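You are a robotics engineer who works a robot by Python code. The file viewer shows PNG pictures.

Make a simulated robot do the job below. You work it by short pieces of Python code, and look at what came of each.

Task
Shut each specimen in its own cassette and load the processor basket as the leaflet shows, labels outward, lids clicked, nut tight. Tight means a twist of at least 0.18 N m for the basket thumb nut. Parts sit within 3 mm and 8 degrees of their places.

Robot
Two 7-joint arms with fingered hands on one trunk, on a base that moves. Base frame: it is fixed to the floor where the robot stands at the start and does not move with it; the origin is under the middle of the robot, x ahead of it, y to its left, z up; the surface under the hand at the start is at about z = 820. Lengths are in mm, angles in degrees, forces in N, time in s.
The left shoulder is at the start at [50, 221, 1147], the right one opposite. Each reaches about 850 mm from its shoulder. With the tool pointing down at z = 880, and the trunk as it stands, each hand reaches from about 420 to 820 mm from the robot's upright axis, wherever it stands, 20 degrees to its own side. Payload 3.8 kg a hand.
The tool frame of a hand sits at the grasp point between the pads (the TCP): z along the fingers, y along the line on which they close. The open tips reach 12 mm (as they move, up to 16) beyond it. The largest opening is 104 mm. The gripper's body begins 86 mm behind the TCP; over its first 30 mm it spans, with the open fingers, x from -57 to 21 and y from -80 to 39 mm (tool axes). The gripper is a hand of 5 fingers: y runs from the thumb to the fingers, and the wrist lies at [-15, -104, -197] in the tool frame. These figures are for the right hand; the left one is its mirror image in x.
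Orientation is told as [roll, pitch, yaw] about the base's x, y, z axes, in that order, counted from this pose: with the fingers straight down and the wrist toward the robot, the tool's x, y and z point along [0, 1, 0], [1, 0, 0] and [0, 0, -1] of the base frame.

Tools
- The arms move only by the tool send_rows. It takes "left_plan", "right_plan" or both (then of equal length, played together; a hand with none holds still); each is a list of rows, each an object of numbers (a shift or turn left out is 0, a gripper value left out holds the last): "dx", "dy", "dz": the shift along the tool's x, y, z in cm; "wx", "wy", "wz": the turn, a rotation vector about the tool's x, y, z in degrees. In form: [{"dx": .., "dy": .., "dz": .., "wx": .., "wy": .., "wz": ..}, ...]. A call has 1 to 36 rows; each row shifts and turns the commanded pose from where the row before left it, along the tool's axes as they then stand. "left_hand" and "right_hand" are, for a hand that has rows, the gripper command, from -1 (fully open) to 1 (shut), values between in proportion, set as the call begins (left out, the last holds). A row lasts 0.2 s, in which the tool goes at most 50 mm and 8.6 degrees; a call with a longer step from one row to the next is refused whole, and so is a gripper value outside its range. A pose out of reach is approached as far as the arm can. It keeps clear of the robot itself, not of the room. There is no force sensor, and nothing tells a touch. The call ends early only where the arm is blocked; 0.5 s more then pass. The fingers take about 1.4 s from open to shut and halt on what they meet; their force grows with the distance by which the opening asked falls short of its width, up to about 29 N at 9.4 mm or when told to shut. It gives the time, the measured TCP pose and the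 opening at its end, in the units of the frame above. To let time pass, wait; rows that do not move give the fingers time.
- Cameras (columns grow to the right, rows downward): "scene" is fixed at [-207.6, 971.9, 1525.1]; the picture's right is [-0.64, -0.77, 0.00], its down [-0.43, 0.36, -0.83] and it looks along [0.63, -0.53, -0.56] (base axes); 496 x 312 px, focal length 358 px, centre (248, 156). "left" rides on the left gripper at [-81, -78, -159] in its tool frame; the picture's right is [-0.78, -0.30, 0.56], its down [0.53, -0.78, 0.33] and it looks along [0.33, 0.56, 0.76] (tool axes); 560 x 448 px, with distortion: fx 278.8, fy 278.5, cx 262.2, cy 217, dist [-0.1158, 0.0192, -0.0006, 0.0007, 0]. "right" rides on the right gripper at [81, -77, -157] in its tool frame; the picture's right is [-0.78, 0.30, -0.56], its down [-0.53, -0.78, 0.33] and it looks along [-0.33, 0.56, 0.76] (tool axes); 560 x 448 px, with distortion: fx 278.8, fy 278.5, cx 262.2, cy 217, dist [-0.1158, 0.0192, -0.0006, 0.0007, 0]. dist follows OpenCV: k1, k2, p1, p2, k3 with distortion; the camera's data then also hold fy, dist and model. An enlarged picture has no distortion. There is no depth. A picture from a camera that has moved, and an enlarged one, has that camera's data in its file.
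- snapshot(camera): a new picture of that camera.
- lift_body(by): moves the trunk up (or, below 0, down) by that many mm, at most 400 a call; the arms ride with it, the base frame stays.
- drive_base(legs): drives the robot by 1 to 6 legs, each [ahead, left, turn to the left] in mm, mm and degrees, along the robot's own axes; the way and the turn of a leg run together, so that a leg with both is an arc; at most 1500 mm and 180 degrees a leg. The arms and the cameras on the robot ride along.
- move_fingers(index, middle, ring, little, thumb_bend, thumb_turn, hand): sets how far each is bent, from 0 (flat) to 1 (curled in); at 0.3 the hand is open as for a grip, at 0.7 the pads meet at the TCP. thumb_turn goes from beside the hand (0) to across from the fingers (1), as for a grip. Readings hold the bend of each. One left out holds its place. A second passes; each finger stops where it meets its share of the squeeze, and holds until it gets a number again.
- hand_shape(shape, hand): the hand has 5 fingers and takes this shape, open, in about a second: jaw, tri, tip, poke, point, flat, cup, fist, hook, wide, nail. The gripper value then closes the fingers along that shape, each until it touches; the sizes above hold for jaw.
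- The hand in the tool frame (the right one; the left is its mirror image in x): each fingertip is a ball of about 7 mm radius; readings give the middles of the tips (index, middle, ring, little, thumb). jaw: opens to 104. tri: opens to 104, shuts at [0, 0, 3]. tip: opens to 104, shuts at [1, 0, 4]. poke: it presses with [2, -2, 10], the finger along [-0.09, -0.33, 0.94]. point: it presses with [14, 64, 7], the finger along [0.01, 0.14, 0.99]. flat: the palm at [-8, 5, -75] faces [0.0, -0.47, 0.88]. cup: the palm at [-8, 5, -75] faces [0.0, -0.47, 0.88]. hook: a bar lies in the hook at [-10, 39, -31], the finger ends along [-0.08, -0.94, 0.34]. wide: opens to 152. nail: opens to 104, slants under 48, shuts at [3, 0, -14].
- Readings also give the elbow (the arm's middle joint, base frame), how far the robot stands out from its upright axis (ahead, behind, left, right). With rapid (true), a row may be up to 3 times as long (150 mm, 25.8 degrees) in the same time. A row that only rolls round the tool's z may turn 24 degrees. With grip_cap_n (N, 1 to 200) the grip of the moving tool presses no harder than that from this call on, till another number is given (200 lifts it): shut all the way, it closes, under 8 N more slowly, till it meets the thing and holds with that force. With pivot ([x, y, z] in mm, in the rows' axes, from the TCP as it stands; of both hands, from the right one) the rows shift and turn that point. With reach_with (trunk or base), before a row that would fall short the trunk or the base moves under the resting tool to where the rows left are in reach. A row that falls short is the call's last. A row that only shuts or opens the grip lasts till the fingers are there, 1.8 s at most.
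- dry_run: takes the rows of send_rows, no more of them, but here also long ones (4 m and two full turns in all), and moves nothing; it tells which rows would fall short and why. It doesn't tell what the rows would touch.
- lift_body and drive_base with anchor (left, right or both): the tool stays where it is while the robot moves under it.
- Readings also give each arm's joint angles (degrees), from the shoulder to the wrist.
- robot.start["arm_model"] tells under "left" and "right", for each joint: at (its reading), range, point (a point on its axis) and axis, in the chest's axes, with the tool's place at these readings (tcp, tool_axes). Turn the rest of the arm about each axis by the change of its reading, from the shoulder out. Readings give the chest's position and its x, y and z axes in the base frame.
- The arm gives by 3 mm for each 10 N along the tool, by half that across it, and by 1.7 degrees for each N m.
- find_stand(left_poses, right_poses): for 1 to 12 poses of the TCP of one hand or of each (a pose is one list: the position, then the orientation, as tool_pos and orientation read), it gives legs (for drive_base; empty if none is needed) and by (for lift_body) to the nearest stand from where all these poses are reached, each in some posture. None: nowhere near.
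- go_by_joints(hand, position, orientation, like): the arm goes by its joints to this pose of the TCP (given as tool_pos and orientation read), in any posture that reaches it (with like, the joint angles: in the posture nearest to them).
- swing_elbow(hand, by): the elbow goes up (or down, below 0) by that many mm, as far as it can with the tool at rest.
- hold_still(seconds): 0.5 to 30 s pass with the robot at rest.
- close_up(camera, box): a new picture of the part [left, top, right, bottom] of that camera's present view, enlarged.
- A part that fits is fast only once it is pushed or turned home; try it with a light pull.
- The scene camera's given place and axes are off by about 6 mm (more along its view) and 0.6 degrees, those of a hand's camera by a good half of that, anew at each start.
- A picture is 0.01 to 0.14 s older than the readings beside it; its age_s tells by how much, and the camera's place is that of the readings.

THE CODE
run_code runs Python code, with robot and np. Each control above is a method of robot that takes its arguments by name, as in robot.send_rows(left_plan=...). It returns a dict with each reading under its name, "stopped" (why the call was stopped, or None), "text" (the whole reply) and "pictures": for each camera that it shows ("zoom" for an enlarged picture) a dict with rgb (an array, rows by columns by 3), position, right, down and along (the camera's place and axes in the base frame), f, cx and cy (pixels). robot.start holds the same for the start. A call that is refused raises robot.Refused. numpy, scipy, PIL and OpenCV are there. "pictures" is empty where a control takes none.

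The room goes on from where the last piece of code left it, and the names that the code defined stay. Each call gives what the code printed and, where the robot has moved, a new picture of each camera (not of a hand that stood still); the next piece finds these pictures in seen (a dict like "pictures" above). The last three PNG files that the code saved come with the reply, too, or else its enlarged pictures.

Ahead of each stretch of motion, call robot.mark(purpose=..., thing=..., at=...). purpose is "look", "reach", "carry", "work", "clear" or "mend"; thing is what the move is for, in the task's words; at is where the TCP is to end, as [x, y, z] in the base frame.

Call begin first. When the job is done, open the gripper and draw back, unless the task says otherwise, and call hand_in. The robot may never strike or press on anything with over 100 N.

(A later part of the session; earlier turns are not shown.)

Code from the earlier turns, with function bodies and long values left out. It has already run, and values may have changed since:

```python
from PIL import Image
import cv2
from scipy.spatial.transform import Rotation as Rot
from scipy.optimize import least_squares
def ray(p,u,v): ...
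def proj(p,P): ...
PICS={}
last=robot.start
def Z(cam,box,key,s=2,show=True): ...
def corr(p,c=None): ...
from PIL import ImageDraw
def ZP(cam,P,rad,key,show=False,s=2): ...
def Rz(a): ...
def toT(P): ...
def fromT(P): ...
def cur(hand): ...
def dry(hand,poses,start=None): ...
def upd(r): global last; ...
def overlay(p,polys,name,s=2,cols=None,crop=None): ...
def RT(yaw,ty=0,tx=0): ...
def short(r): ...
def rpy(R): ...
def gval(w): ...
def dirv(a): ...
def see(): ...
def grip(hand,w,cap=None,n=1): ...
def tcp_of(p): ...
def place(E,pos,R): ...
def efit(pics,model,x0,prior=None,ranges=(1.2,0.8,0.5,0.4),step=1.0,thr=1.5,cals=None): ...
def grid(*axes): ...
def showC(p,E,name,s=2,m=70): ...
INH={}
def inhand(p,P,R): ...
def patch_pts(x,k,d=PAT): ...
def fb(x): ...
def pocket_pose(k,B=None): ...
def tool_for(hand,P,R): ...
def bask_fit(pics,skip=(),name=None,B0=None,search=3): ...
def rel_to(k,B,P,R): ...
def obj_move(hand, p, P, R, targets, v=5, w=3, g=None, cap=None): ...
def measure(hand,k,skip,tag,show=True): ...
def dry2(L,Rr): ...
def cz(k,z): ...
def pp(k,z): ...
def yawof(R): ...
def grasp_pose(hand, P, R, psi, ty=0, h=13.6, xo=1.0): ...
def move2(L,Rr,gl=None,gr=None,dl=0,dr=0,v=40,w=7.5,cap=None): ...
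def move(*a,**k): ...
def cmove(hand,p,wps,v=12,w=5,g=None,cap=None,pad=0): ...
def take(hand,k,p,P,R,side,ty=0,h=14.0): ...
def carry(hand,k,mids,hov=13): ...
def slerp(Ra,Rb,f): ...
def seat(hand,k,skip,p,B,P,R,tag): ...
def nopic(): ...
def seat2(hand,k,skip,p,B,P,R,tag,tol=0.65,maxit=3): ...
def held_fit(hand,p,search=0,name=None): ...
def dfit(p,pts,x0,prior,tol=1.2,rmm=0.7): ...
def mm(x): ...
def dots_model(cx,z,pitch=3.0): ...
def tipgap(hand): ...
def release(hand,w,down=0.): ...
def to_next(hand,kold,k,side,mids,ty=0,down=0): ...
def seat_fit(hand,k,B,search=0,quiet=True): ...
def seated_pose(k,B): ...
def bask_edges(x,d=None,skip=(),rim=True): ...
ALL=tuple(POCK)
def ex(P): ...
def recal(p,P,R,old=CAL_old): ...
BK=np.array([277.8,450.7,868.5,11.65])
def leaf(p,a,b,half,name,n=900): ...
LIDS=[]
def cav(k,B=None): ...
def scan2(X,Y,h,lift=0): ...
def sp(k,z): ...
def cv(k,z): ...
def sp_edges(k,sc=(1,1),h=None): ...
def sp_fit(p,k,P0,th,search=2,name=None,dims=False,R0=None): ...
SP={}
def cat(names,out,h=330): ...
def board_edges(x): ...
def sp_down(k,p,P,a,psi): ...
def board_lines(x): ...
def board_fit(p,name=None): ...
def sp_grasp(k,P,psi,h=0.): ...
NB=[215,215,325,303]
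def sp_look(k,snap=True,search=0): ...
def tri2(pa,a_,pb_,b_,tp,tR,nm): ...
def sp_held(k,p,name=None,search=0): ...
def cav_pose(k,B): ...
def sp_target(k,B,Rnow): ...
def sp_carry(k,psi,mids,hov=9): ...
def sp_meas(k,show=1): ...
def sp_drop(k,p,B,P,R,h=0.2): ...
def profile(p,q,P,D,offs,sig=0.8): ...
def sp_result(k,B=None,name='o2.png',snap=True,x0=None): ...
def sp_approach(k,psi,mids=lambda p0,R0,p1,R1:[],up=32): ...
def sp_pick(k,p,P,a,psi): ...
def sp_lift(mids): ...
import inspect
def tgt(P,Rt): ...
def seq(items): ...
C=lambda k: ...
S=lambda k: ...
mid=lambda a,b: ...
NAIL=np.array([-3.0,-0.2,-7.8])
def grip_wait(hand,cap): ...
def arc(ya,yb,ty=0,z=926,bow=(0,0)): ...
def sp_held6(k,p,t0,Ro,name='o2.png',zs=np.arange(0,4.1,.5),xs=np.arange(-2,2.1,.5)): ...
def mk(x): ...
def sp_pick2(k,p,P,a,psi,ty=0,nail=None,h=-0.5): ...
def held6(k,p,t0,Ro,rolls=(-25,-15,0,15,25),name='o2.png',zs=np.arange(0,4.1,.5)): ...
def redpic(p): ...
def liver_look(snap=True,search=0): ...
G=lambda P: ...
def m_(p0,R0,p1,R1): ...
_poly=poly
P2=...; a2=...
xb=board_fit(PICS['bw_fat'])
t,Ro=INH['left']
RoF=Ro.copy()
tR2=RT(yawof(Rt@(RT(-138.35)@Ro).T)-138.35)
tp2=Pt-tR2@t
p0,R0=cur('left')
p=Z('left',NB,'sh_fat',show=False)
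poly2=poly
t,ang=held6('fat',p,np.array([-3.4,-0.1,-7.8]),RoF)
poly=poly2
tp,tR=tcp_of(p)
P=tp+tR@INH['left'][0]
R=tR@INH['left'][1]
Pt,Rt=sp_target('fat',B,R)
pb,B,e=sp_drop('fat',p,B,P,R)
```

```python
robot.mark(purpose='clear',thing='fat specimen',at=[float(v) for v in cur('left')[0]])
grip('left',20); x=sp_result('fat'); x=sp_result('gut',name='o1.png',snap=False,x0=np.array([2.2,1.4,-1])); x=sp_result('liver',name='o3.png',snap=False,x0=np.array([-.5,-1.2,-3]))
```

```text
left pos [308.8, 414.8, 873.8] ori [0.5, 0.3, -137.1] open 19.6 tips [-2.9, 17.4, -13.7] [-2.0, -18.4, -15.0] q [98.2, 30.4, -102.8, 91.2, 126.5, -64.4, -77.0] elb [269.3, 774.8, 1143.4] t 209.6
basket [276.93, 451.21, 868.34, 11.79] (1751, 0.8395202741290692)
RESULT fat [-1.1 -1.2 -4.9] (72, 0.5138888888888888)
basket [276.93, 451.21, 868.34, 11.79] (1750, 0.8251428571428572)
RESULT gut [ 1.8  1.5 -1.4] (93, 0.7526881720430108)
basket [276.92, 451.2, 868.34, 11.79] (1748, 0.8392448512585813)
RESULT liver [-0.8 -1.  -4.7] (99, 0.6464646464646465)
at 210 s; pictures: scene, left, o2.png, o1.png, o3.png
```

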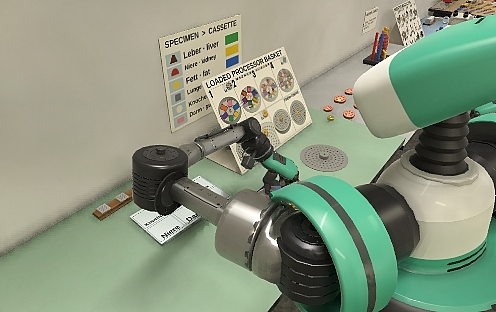

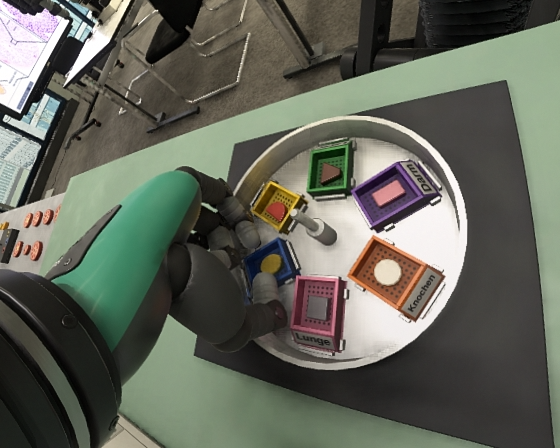

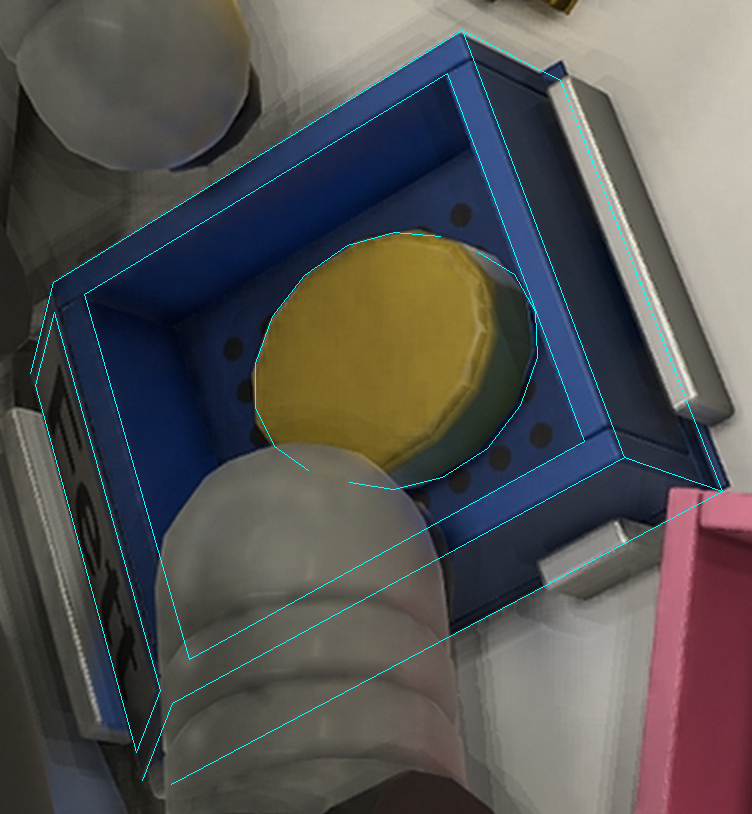

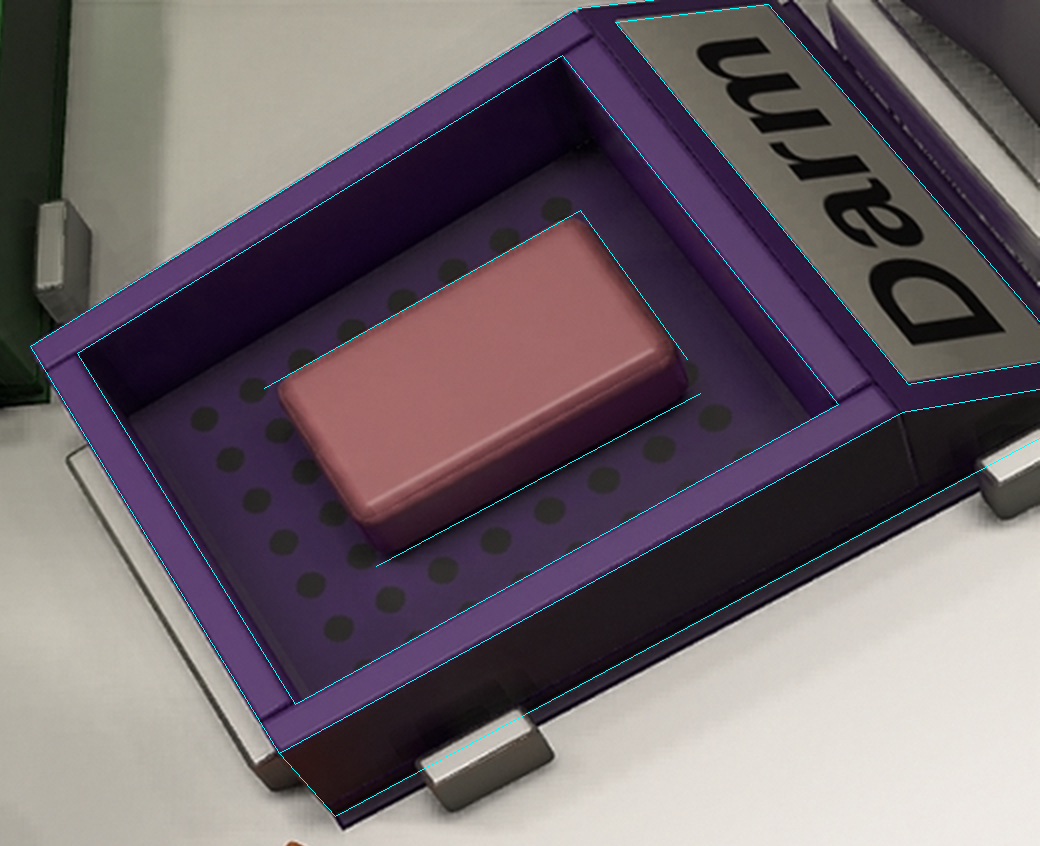

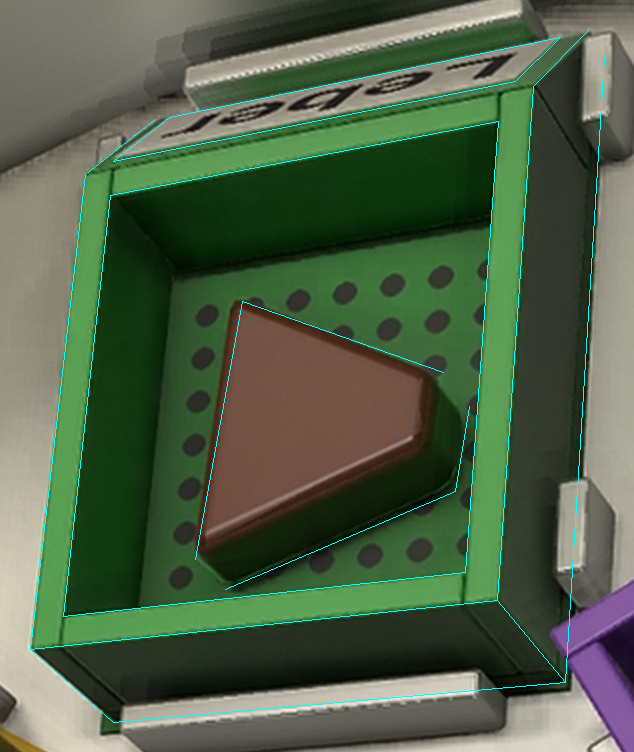

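```python
def montage(keys,name,cols=2,s=1.25):
    ims=[np.array(Image.fromarray(PICS[k]['rgb']).resize((int(560*s),int(448*s)),Image.LANCZOS)) for k in keys]
    while len(ims)%cols: ims.append(np.zeros_like(ims[0]))
    Image.fromarray(np.vstack([np.hstack(ims[i:i+cols]) for i in range(0,len(ims),cols)])).save(name)
montage(['lidK3','lidK4','lidK5','lidF4'],'o1.png'); montage(['lidF0','lidF1','lidF2','lidF3'],'o2.png')
print([k for k in PICS if 'l' in k.lower()][:80])
```

```text
['L0a', 'L0b', 'L0c', 'L0d', 'c0purple', 'c0blue', 'c0yellow', 'lid00', 'lid01', 'lid02', 'lid03', 'lid04', 'lid05', 'L2bask', 'L2board', 'L2or', 'L2lids', 'Scpurple', 'Scblue', 'L10p', 'hold_pink', 'L11b', 'L11h', 'L12ab', 'L12ah', 'L13a0b', 'L13a0h', 'L13bb', 'L13bh', 'pre_yellow', 'hold_yellow', 'L14b', 'L14h', 'L15a0b', 'L15a0h', 'L15bb', 'L15bh', 'hold_orange', 'L16b', 'L16h', 'L17a0b', 'L17a0h', 'L17bb', 'L17bh', 'pre_blue', 'hold_blue', 'L18b', 'L18h', 'L19a0b', 'L19a0h', 'L19bb', 'L19bh', 'pre_purple', 'hold_purple', 'L20b', 'L20h', 'L21a0b', 'L21a0h', 'L21a1b', 'L21a1h', 'L21bb', 'L21bh', 'L22b', 'L23s', 'L23l', 'L23kidney', 'L23lung', 'L23gut', 'L23fat', 'L23liver', 'L23bone', 'L23b', 'bw_lung', 'pre_lung', 'nail1', 'nail1s', 'sb_lung', 'sh_lung', 'sr_lung', 'L24l1']
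at 210 s; pictures: o1.png, o2.png
```

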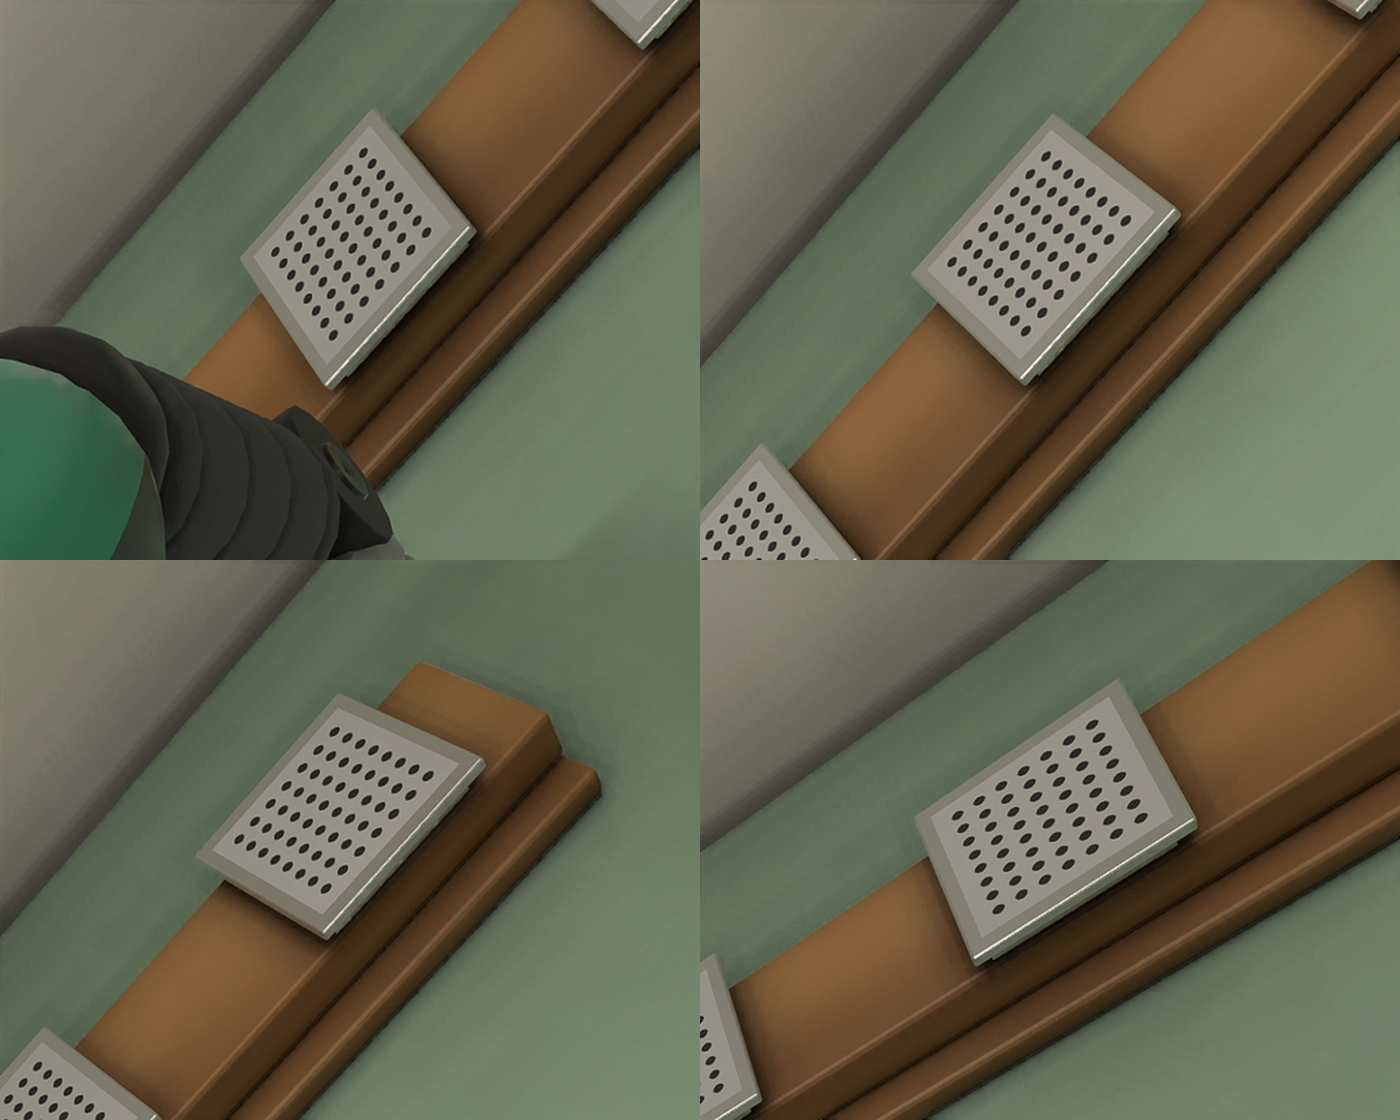

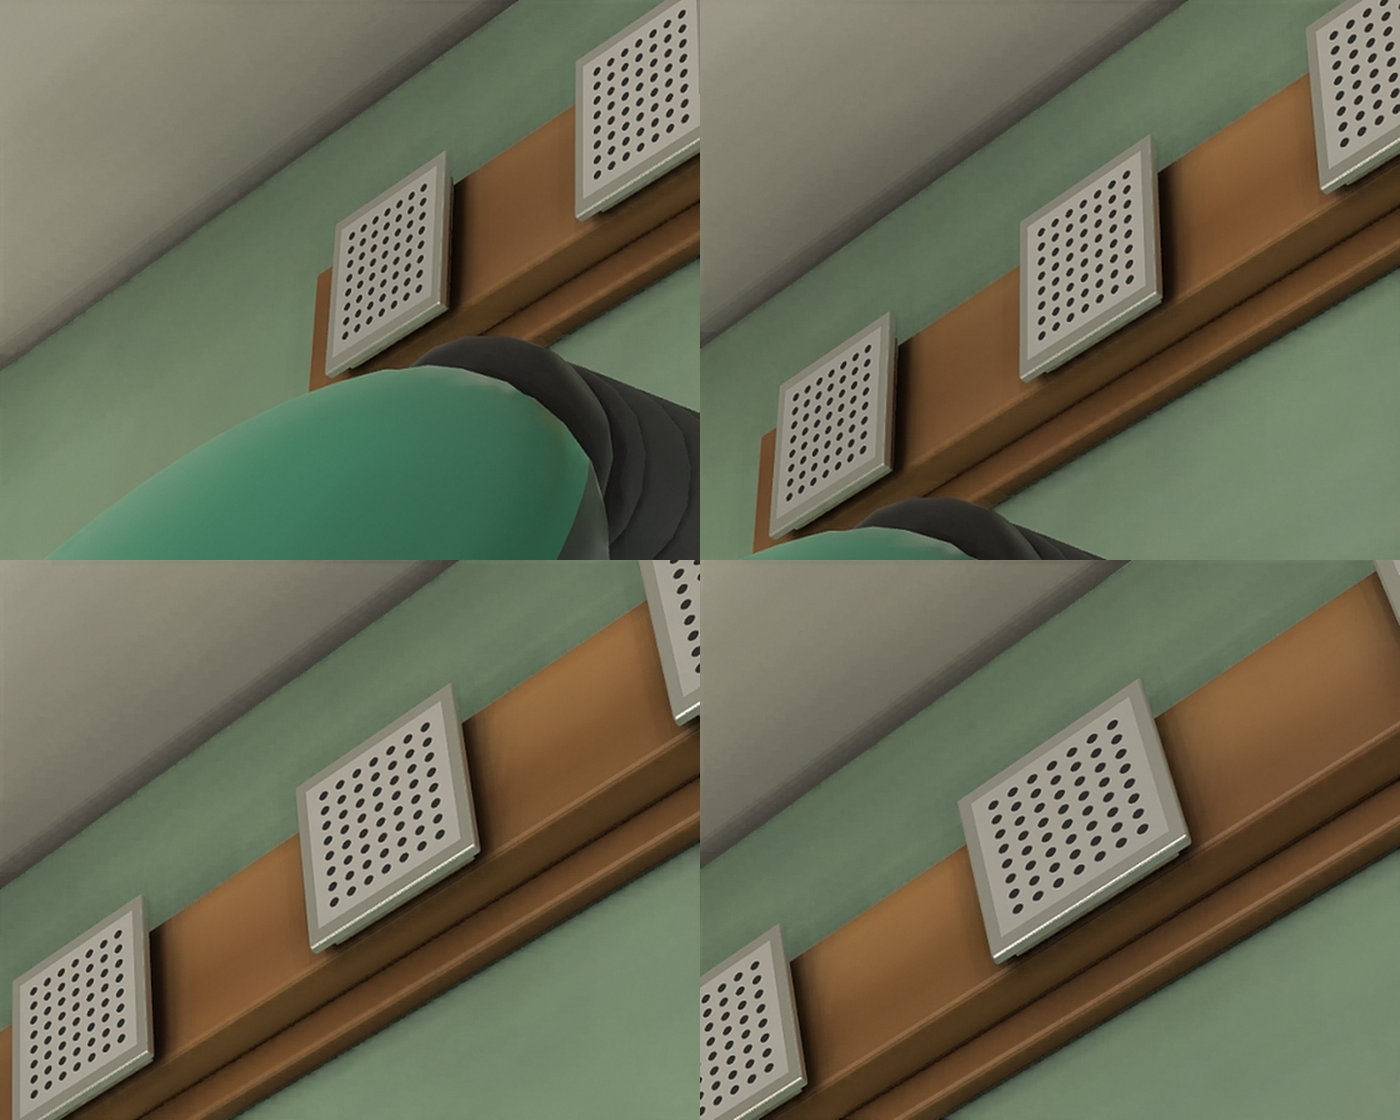

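```python
LD=dict(L=32.,W=28.,T=1.5,pl=27.,pw=23.,pd=3.,ox=0.,oy=0.)
def lid_dots(ox=0,oy=0,pitch=3.0): return np.array([(ox+(i-3.5)*pitch,(j-3)*pitch+oy,0.) for i in range(8) for j in range(7)])
def lid_edges(d=None,plug=True):
    d=d or LD; E=[]; a,b=d['L']/2,d['W']/2; up=(0,0,1)
    def add(p,q,*n): E.append((np.array(p,float),np.array(q,float),np.array(n,float)))
    for s in (1,-1):
        add((-a,s*b,-.1),(a,s*b,-.1),(0,-s,.05)); add((s*a,-b,-.1),(s*a,b,-.1),(-s,0,.05))
        add((-a,s*b,-d['T']),(a,s*b,-d['T']),(0,s,0)); add((s*a,-b,-d['T']),(s*a,b,-d['T']),(s,0,0))
    return E
def dots_ell(p):
    g=p['rgb'].astype(np.float32).sum(2); bg=cv2.morphologyEx(g,cv2.MORPH_CLOSE,np.ones((15,15),np.uint8)); d=(bg-g)/(bg+1)
    n,lab,st,cen=cv2.connectedComponentsWithStats((d>0.33).astype(np.uint8)); out=[]
    for i in range(1,n):
        if 6<=st[i,4]<=160 and max(st[i,2],st[i,3])<=17 and bg[int(cen[i,1]),int(cen[i,0])]>200:
            x0,y0,w,h=st[i,:4]; sl=(slice(max(y0-1,0),y0+h+1),slice(max(x0-1,0),x0+w+1)); wt=np.clip(d[sl]-.2,0,.4)*cv2.dilate((lab[sl]==i).astype(np.uint8),np.ones((3,3),np.uint8))
            yy,xx=np.mgrid[sl[0].start:sl[0].start+wt.shape[0],sl[1].start:sl[1].start+wt.shape[1]]; out.append(((wt*xx).sum()/wt.sum()+.5,(wt*yy).sum()/wt.sum()+.5))
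    return np.array(out).reshape(-1,2)
def lid_dfit(p,P0,R0,free=False,search=8,asr=6,prz=5):
    q=corr(p); D=p['_de'] if '_de' in p else p.setdefault('_de',dots_ell(p)); P0=np.array(P0,float); M=lid_dots()
    Rf=lambda y:R0@Rz(y[3])@Rot.from_euler('xy',y[4:6],degrees=True).as_matrix(); pts=lambda y:M@Rf(y).T+y[:3]
    n=R0[:,2]; W=[]
    for u,v in D: o,d=ray(q,u,v); W.append(R0.T@(o+d*((P0-o)@n)/(d@n)-P0))
    W=np.array(W)[:,:2]; W=W[np.abs(W).max(1)<search+14]; best=[]
    from scipy.spatial import cKDTree
    T=cKDTree(W)
    for a in np.arange(-asr,asr+.1,2):
        Ma=(M@Rz(a).T)[:,:2]; G=grid(np.arange(-search,search+.01,.5),np.arange(-search,search+.01,.5))
        dd=T.query((G[:,None]+Ma[None]).reshape(-1,2))[0].reshape(len(G),-1); sc=np.exp(-dd**2/.8).sum(1); j=sc.argmax(); best.append((sc[j],G[j],a))
    _,g,a=max(best,key=lambda b:b[0]); y=np.array([*(P0+R0@np.array([*g,0])),a,0,0]); y0=y.copy(); pr=np.array([prz,prz,prz,5]+[8 if free else .02]*2)
    s=q['f']/((P0-q['position'])@q['along'])
    for tl in (1.0,.6,.3,.2):
        uv=proj(q,pts(y)); dd=np.linalg.norm(uv[:,None]-D[None],axis=2); j=dd.argmin(1); ok=dd.min(1)<max(tl*s*.7,.6)
        if ok.sum()<8: return y[:3],Rf(y),(int(ok.sum()),9)
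        r=least_squares(lambda y:np.concatenate([((proj(q,pts(y)[ok])-D[j[ok]])/0.1).ravel(),(y-y0)/pr]),y,loss='soft_l1'); y=r.x
    return y[:3],Rf(y),(int(ok.sum()),round(float(np.std(r.fun[:2*ok.sum()])*.1),2))
LF={}
for key,i in [('lidF%d'%i,i) for i in range(6)]+[('lidK%d'%i,i) for i in (3,4,5)]:
    P,R,inf=lid_dfit(PICS[key],LIDS[i]+[0,0,2],Rz(11.5),search=10); LF[key]=(P,R); print(key,np.round(P,2),round(yawof(R),2),inf)
```

```text
lidF0 [583.  808.1 875. ] 11.62 (56, 0.06)
lidF1 [594.7 751.3 875. ] 11.62 (56, 0.05)
lidF2 [606.2 694.4 875.2] 11.61 (56, 0.03)
lidF3 [618.  637.6 875.2] 11.61 (56, 0.03)
lidF4 [629.5 580.7 875.4] 11.61 (56, 0.03)
lidF5 [641.2 523.9 875.4] 11.6 (33, 0.09)
lidK3 [618.7 638.4 875.6] 11.63 (56, 0.04)
lidK4 [630.2 581.4 875.7] 11.63 (56, 0.04)
lidK5 [641.8 524.6 875.8] 11.61 (56, 0.04)
at 210 s; pictures: none, as the robot has not moved
```

```python
keys=['lidF1','lidF2','lidF3','lidF4','lidK3','lidK4','lidK5']
def mdl(x):
    d=dict(LD,L=x[0],W=x[1],T=x[2]); return {n:place(lid_edges(d),LF[k][0]+LF[k][1]@np.array([x[3],x[4],x[5]]),LF[k][1]) for n,k in enumerate(keys)}
x,i=efit([PICS[k] for k in keys],mdl,[32,28,2,0,0,-.1],prior=[2,2,2,2,2,.2],ranges=(1.,.6,.4,.3),step=.6); print(np.round(x,2),i)
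E=mdl(x); showC(PICS['lidK4'],E[5],'o1.png',s=4,m=120)
def vortho(p,C,ex,ez,hx,hz,name,res=.04,lines=()):
    q=corr(p); a=np.arange(-hx,hx,res); b=np.arange(hz,-hz,-res); A,Bb=np.meshgrid(a,b); Pp=C+A[...,None]*ex+Bb[...,None]*ez
    uv=proj(q,Pp.reshape(-1,3)).reshape(*A.shape,2).astype(np.float32)-.5; im=cv2.remap(p['rgb'],uv[...,0],uv[...,1],cv2.INTER_CUBIC)
    I=Image.fromarray(np.clip(im*1.5,0,255).astype(np.uint8)); d=ImageDraw.Draw(I)
    for z in range(-int(hz),int(hz)+1): y=(hz-z)/res; d.line([(0,y),(15,y)],fill=(255,255,0)); d.text((18,y-5),str(z),fill=(255,255,0))
    for xx in range(-int(hx)//2*2,int(hx)+1,2): X=(xx+hx)/res; d.line([(X,0),(X,12)],fill=(255,255,0)); d.text((X-5,14),str(xx),fill=(255,255,0))
    if name: I.save(name)
    return np.array(I)
ims=[]
for k in ('lidK4','lidF3','lidF1'):
    P,R=LF[k]; ims.append(vortho(PICS[k],P+R@np.array([-13.7+x[3],x[4],-3]),-R[:,1],np.array([0,0,1.]),20,7,None))
Image.fromarray(np.vstack(ims)).save('o2.png')
```

```text
[32.7 27.9  1.3 -0.3 -0.  -0.2] (1189, 0.9470142977291842)
at 210 s; pictures: o1.png, o2.png
```

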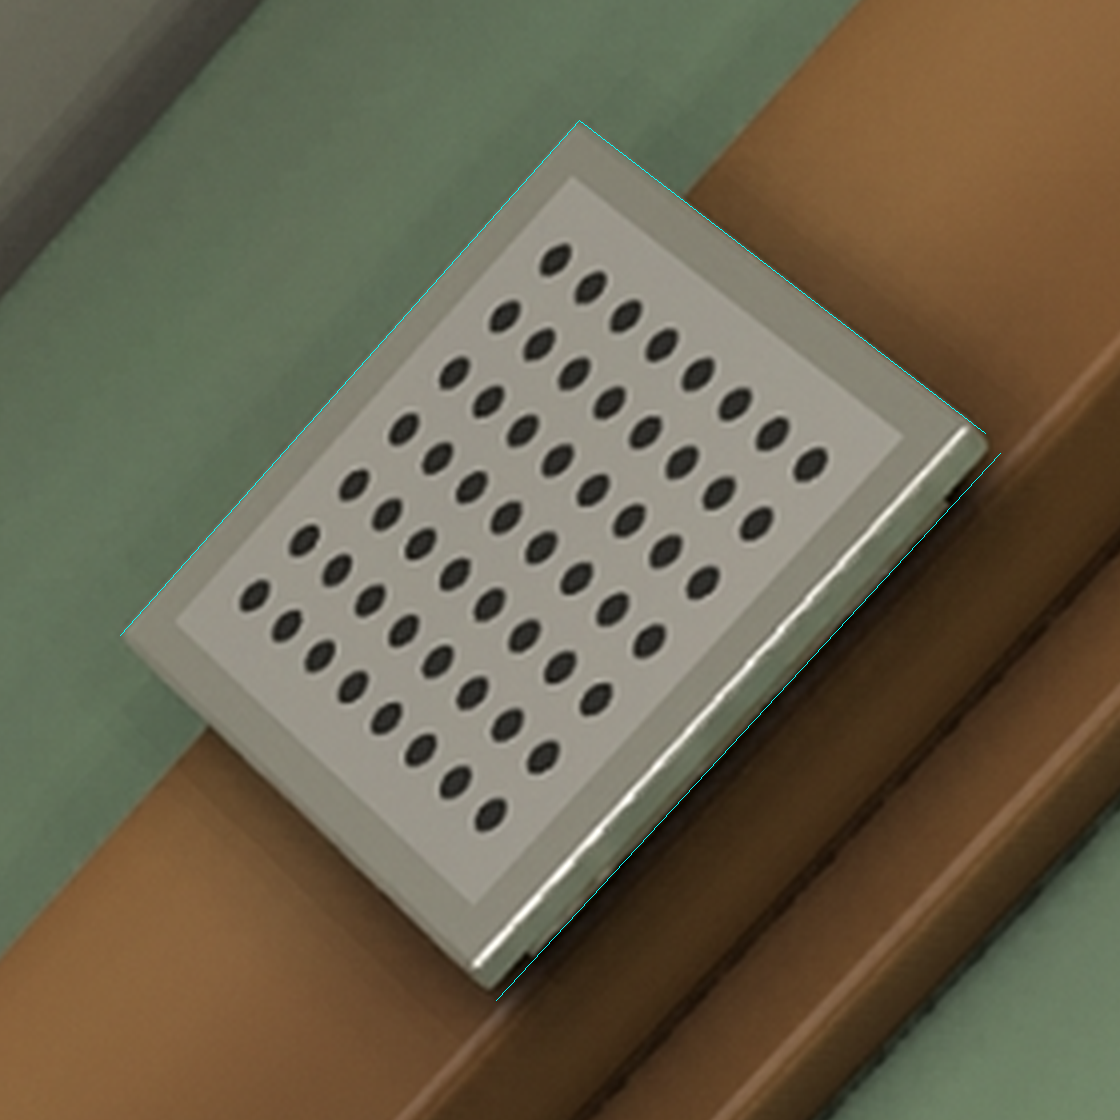

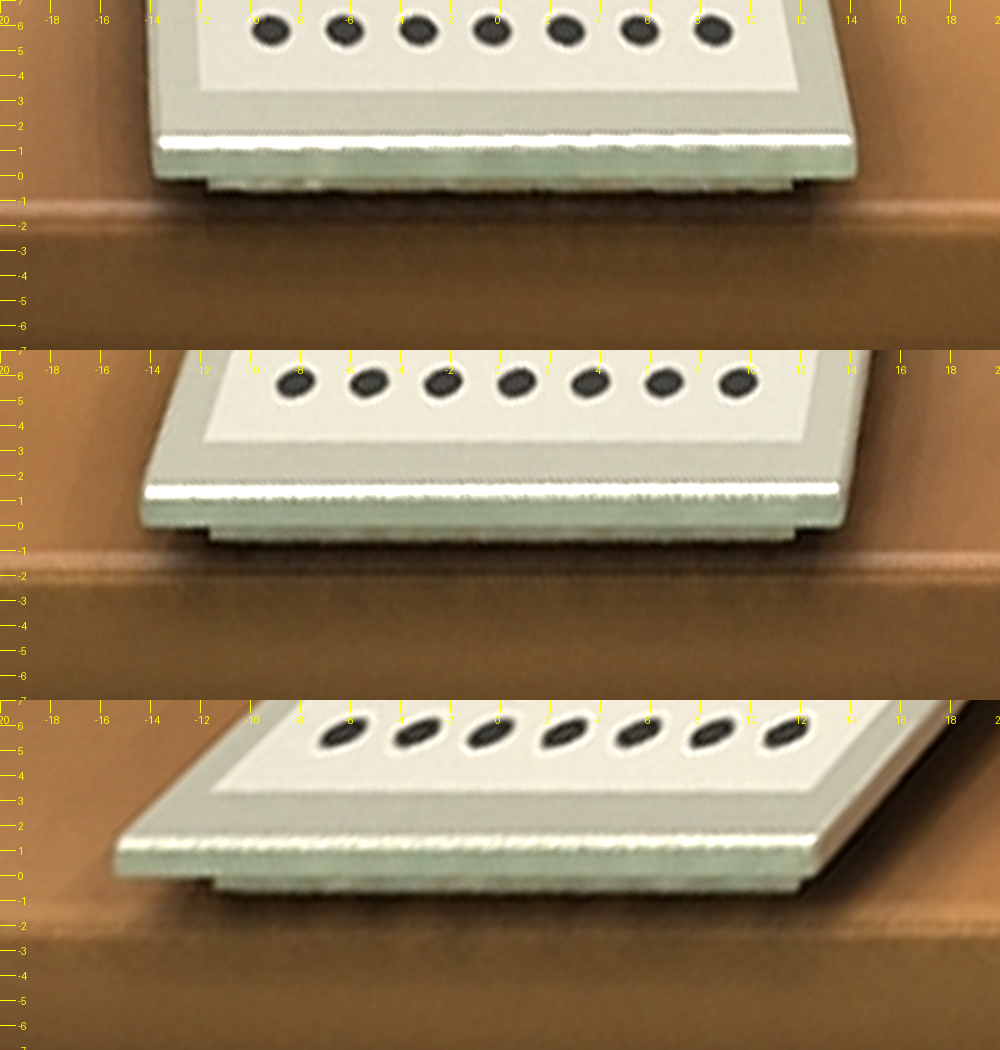

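```python
LD.update(L=32.,W=28.,T=1.6,pl=27.3,pw=23.3,pd=3.6)
LIDP=[LF['lidF%d'%i][0]+np.array([0.13,-0.75,0.87]) for i in range(6)]
print([np.round(toT(P),1) for P in LIDP])
p0,R0=cur('left')
for i in (5,4,3,2,1,0):
    out=[]
    for ty in (0,4,8,12,15):
        Rt=RT(-78.4,ty); g=LIDP[i]+[0,0,-3.6]-4*dirv(11.6)-Rt@NAIL
        d=dry('left',[(p0+[0,0,50],R0),(g+[0,0,40],Rt),(g,Rt)]); t=d['text']
        out.append('%d:%s'%(ty,'ok' if 'every row' in t else t[t.find('short by'):][:20]))
    print(i,out)
print(short(d), last['text'][-420:])
```

```text
[array([732.4, 674.9]), array([732.5, 616.9]), array([732.4, 558.8]), array([732.7, 500.8]), array([732.6, 442.8]), array([732.7, 384.8])]
5 ['0:short by 59.0 mm and', '4:short by 38.0 mm and', '8:short by 14.0 mm and', '12:ok', '15:ok']
4 ['0:short by 29.0 mm and', '4:short by 7.0 mm and ', '8:ok', '12:ok', '15:ok']
3 ['0:short by 11.0 mm and', '4:ok', '8:ok', '12:ok', '15:ok']
2 ['0:short by 30.0 mm and', '4:ok', '8:ok', '12:ok', '15:ok']
1 ['0:short by 30.0 mm and', '4:ok', '8:ok', '12:ok', '15:ok']
0 ['0:short by 10.0 mm and', '4:ok', '8:ok', '12:ok', '15:ok']
every row is in reach ngles: [84.6, 139.5, -73.7, 120.3, 135.0, -72.4, -62.9]
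right_elbow: [-341.6, 105.5, 1203.7]
left joints allow a turn about the tool's z of: [120.0, -50.0]
trunk travel left (down, up): [-227.0, 230.0]
robot x, y, heading: [-111.5, 499.0, -12.1]
stands out: [559.0, 374.0, 416.0, 619.0]
chest position: [-100.8, 497.4, 1154.0]
chest axes: [[0.9693, -0.2033, -0.1383], [0.2052, 0.9787, 0.0001], [0.1353, -0.0285, 0.9904]]
at 210 s; pictures: scene
```

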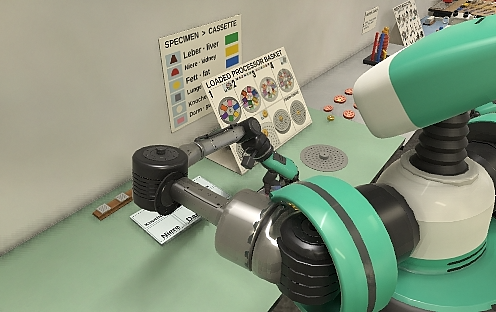

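```python
for k in ('L23l','L24l1','L24l2','L2lids'): print(k,PICS[k]['position'])
montage(['L23l','L24l1','L24l2','L2lids'],'o1.png')
see(); ps=ZP('scene',[650,450,930],110,'rail_s',show=False)
def tl(X,Y,z): return np.array([*fromT(np.array([X,Y])),z]) if True else 0
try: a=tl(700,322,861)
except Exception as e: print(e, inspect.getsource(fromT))
overlay(ps,[[tl(539,322,861),tl(795,322,861),tl(795,500,861)],[tl(539,322,863),tl(689,322,1125),tl(689,322,861)]],'o2.png')
```

```text
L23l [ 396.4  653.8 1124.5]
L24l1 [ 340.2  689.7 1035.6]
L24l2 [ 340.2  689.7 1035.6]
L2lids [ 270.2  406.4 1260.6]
at 210 s; pictures: o1.png, o2.png
```

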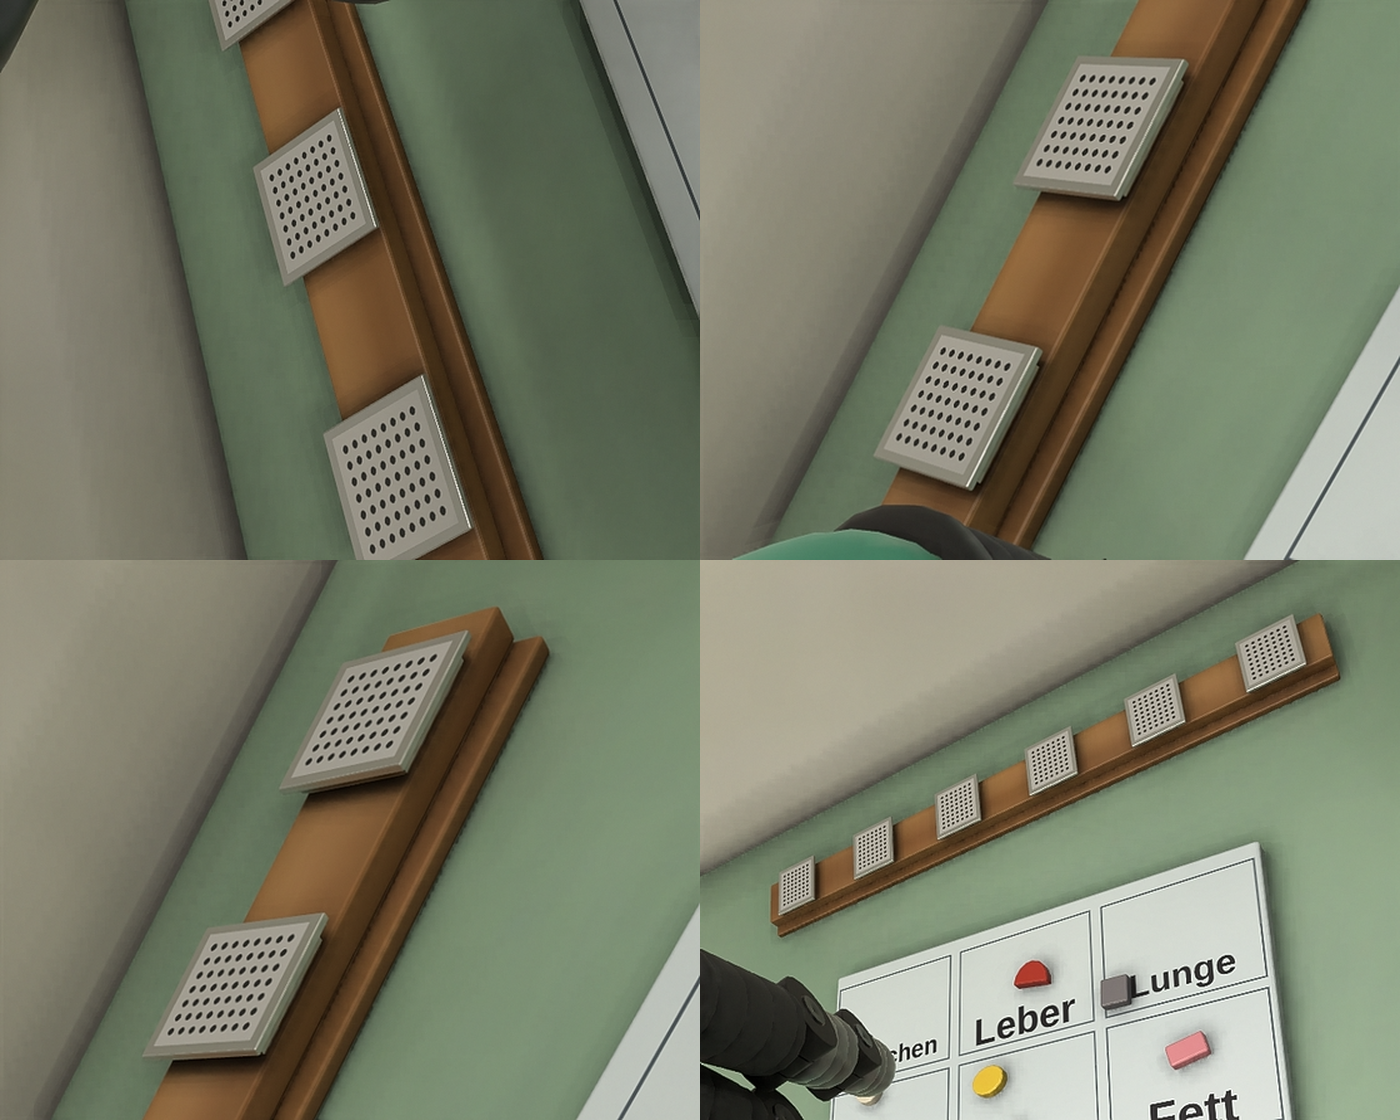

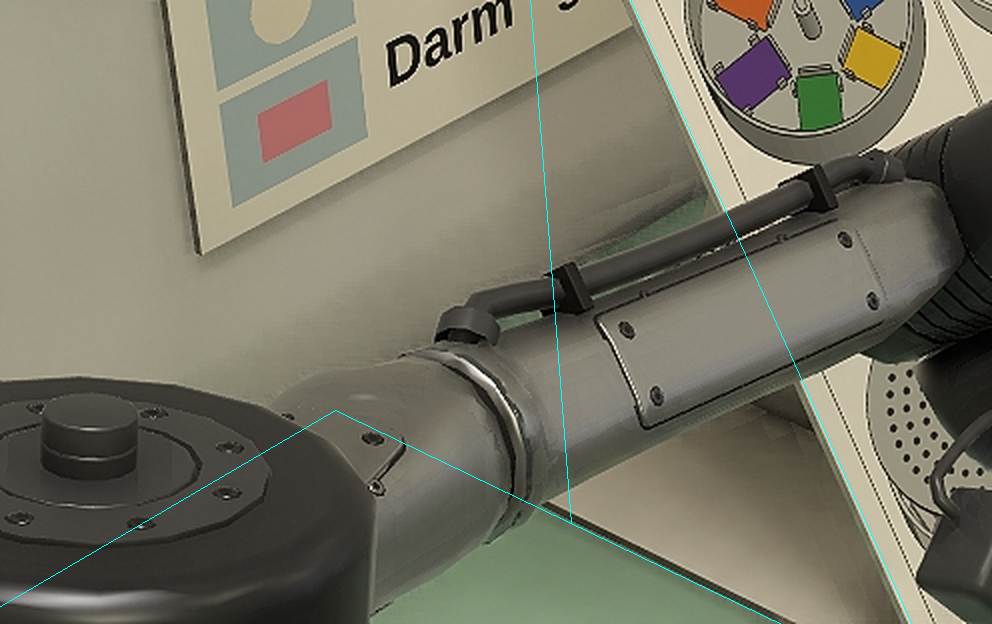

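```python
def lid_grasp(P,R,ty,h=0.,off=-4.,nail=None):
    gR=RT(yawof(R)-90,ty); nail=NAIL if nail is None else np.array(nail)
    return P+R@np.array([off,0,-3.6+h])-gR@nail,gR
def lid_approach(i,ty,mids,hov=11,w=37):
    p0,R0=cur('left'); gp,gR=lid_grasp(LIDP[i],Rz(11.6),ty)
    robot.mark(purpose='reach',thing='cassette lid',at=[float(v) for v in gp])
    move('left',mids(p0,R0,gp,gR)+[(gp+[0,0,38]-8*dirv(11.6)+4*dirv(101.6),gR),(gp+[0,0,hov],gR,18)],g=gval(w))
def lid_look(P,R,key='lid',name='o1.png',free=False,search=3,asr=2,snap=True):
    if snap: upd(robot.snapshot(camera='left'))
    p=ZP('left',P,19,key); P,R,inf=lid_dfit(p,P,R,free=free,search=search,asr=asr); tp,tR=tcp_of(p)
    print('lid',np.round(P,2).tolist(),np.round(Rot.from_matrix(R).as_euler('xyz',degrees=True),2).tolist(),inf,'in tool',np.round(tR.T@(P-tp),2).tolist())
    if name: showC(p,place(lid_edges(),P,R),name,m=150)
    return p,P,R
def m_(p0,R0,p1,R1):
    return [(p0+[0,0,14],R0,12),(p0+[3,0,38],R0),(np.array(tl(480,410,925)),slerp(R0,R1,.5)),(np.array(tl(640,415,918)),slerp(R0,R1,.95))]
lid_approach(5,12,m_)
p,P,R=lid_look(LIDP[5],Rz(11.6))
ps=ZP('scene',P+[0,0,20],45,'lid5_s',show=True)
```

```text
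rows 15 err [-1.6, -0.66, -2.5] [0.23, 0.35, -0.2]
left pos [640.3, 522.4, 874.2] ori [11.7, 0.3, -78.6] open 37.1 tips [-2.3, 26.4, -13.4] [-1.7, -26.5, -14.9] q [92.0, 12.2, -97.9, 16.3, 129.8, -58.3, -78.3] elb [270.8, 681.4, 1110.7] t 213.2
lid [640.57, 523.62, 876.93] [-0.04, -0.02, 11.65] (54, 0.03) in tool [1.33, -1.68, -2.65]
at 213 s; pictures: scene, left, o1.png, lid5_s.png
```

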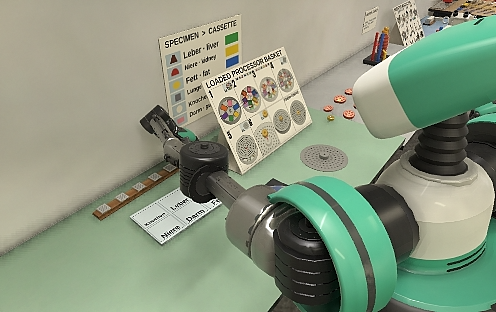

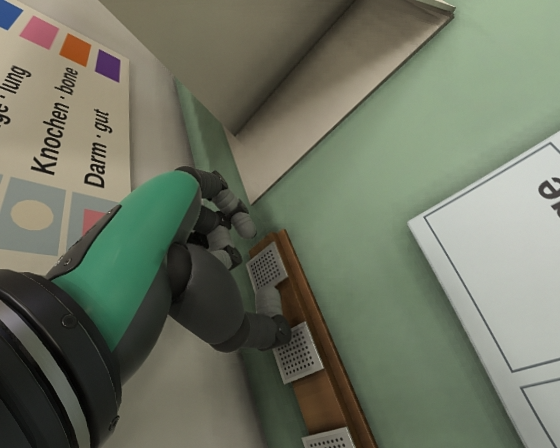

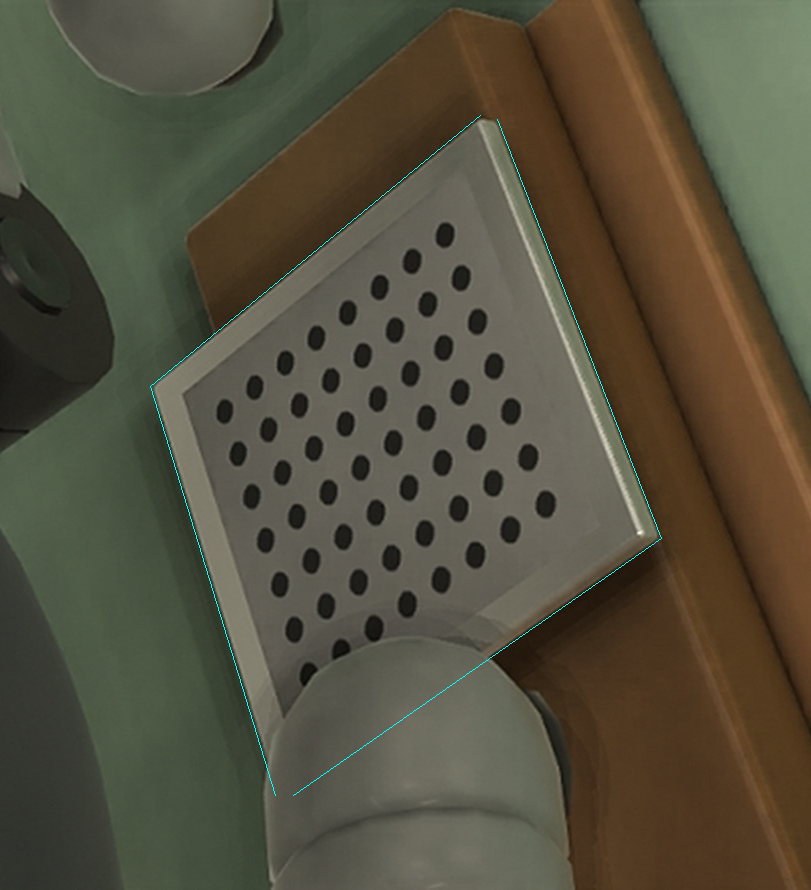

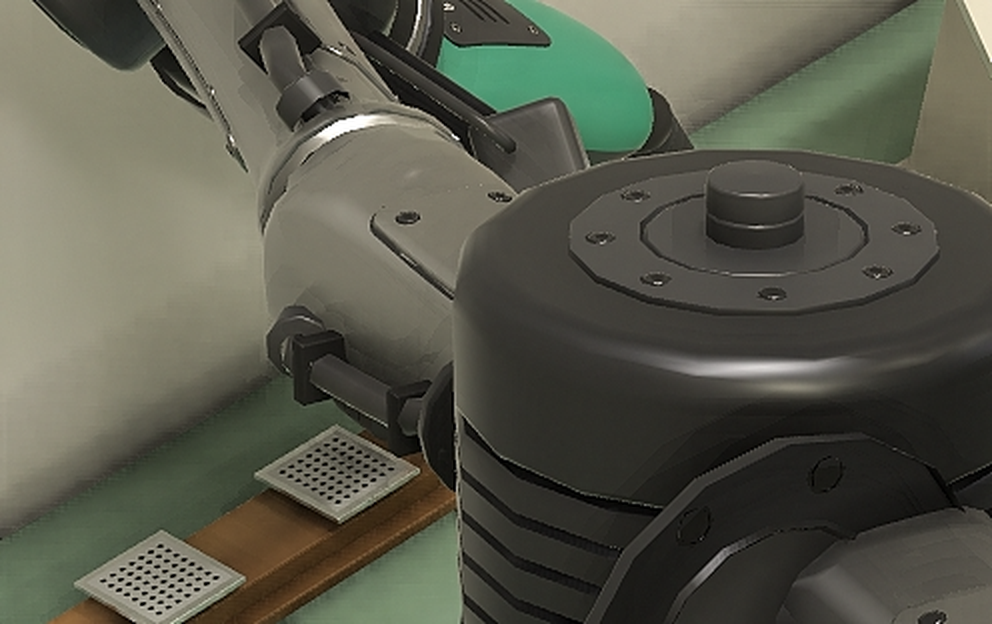

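```python
pz=Z('left',[215,275,335,371],'thk',show=False); tp,tR=tcp_of(pz)
P4,R4,inf=lid_dfit(pz,LIDP[4]+(P-LIDP[5]),Rz(11.6),search=3,asr=2); print(P4,inf,tR.T@(P4-tp))
def tool_ortho(p,x0,yr,zr,name,res=.06):
    tp,tR=tcp_of(p); q=corr(p); ys=np.arange(yr[0],yr[1],res); zs=np.arange(zr[0],zr[1],res); Y,Zz=np.meshgrid(ys,zs)
    Pp=tp+np.stack([np.full_like(Y,x0),Y,Zz],-1).reshape(-1,3)@tR.T; uv=proj(q,Pp).reshape(*Y.shape,2).astype(np.float32)-.5
    I=Image.fromarray(np.clip(cv2.remap(p['rgb'],uv[...,0],uv[...,1],cv2.INTER_CUBIC)*1.7,0,255).astype(np.uint8)); d=ImageDraw.Draw(I)
    for z in range(int(zr[0]),int(zr[1]),2): y=(z-zr[0])/res; d.line([(0,y),(15,y)],fill=(255,255,0)); d.text((18,y-5),str(z),fill=(255,255,0))
    for yy in range(int(yr[0])//5*5,int(yr[1]),5): X=(yy-yr[0])/res; d.line([(X,0),(X,12)],fill=(255,255,0)); d.text((X-5,14),str(yy),fill=(255,255,0))
    I.save(name)
tool_ortho(pz,-10.5,(-70,-10),(-40,2),'o1.png')
pi=Z('left',[195,165,300,249],'ixk',show=False); tool_ortho(pi,-10,(10,70),(-40,2),'o2.png')
Image.fromarray(pz['rgb']).resize((1120,896),Image.LANCZOS).save('o3.png')
```

```text
[629.  580.4 876.8] (49, 0.05) [  1.3 -59.6  -2.5]
at 213 s; pictures: o1.png, o2.png, o3.png
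```

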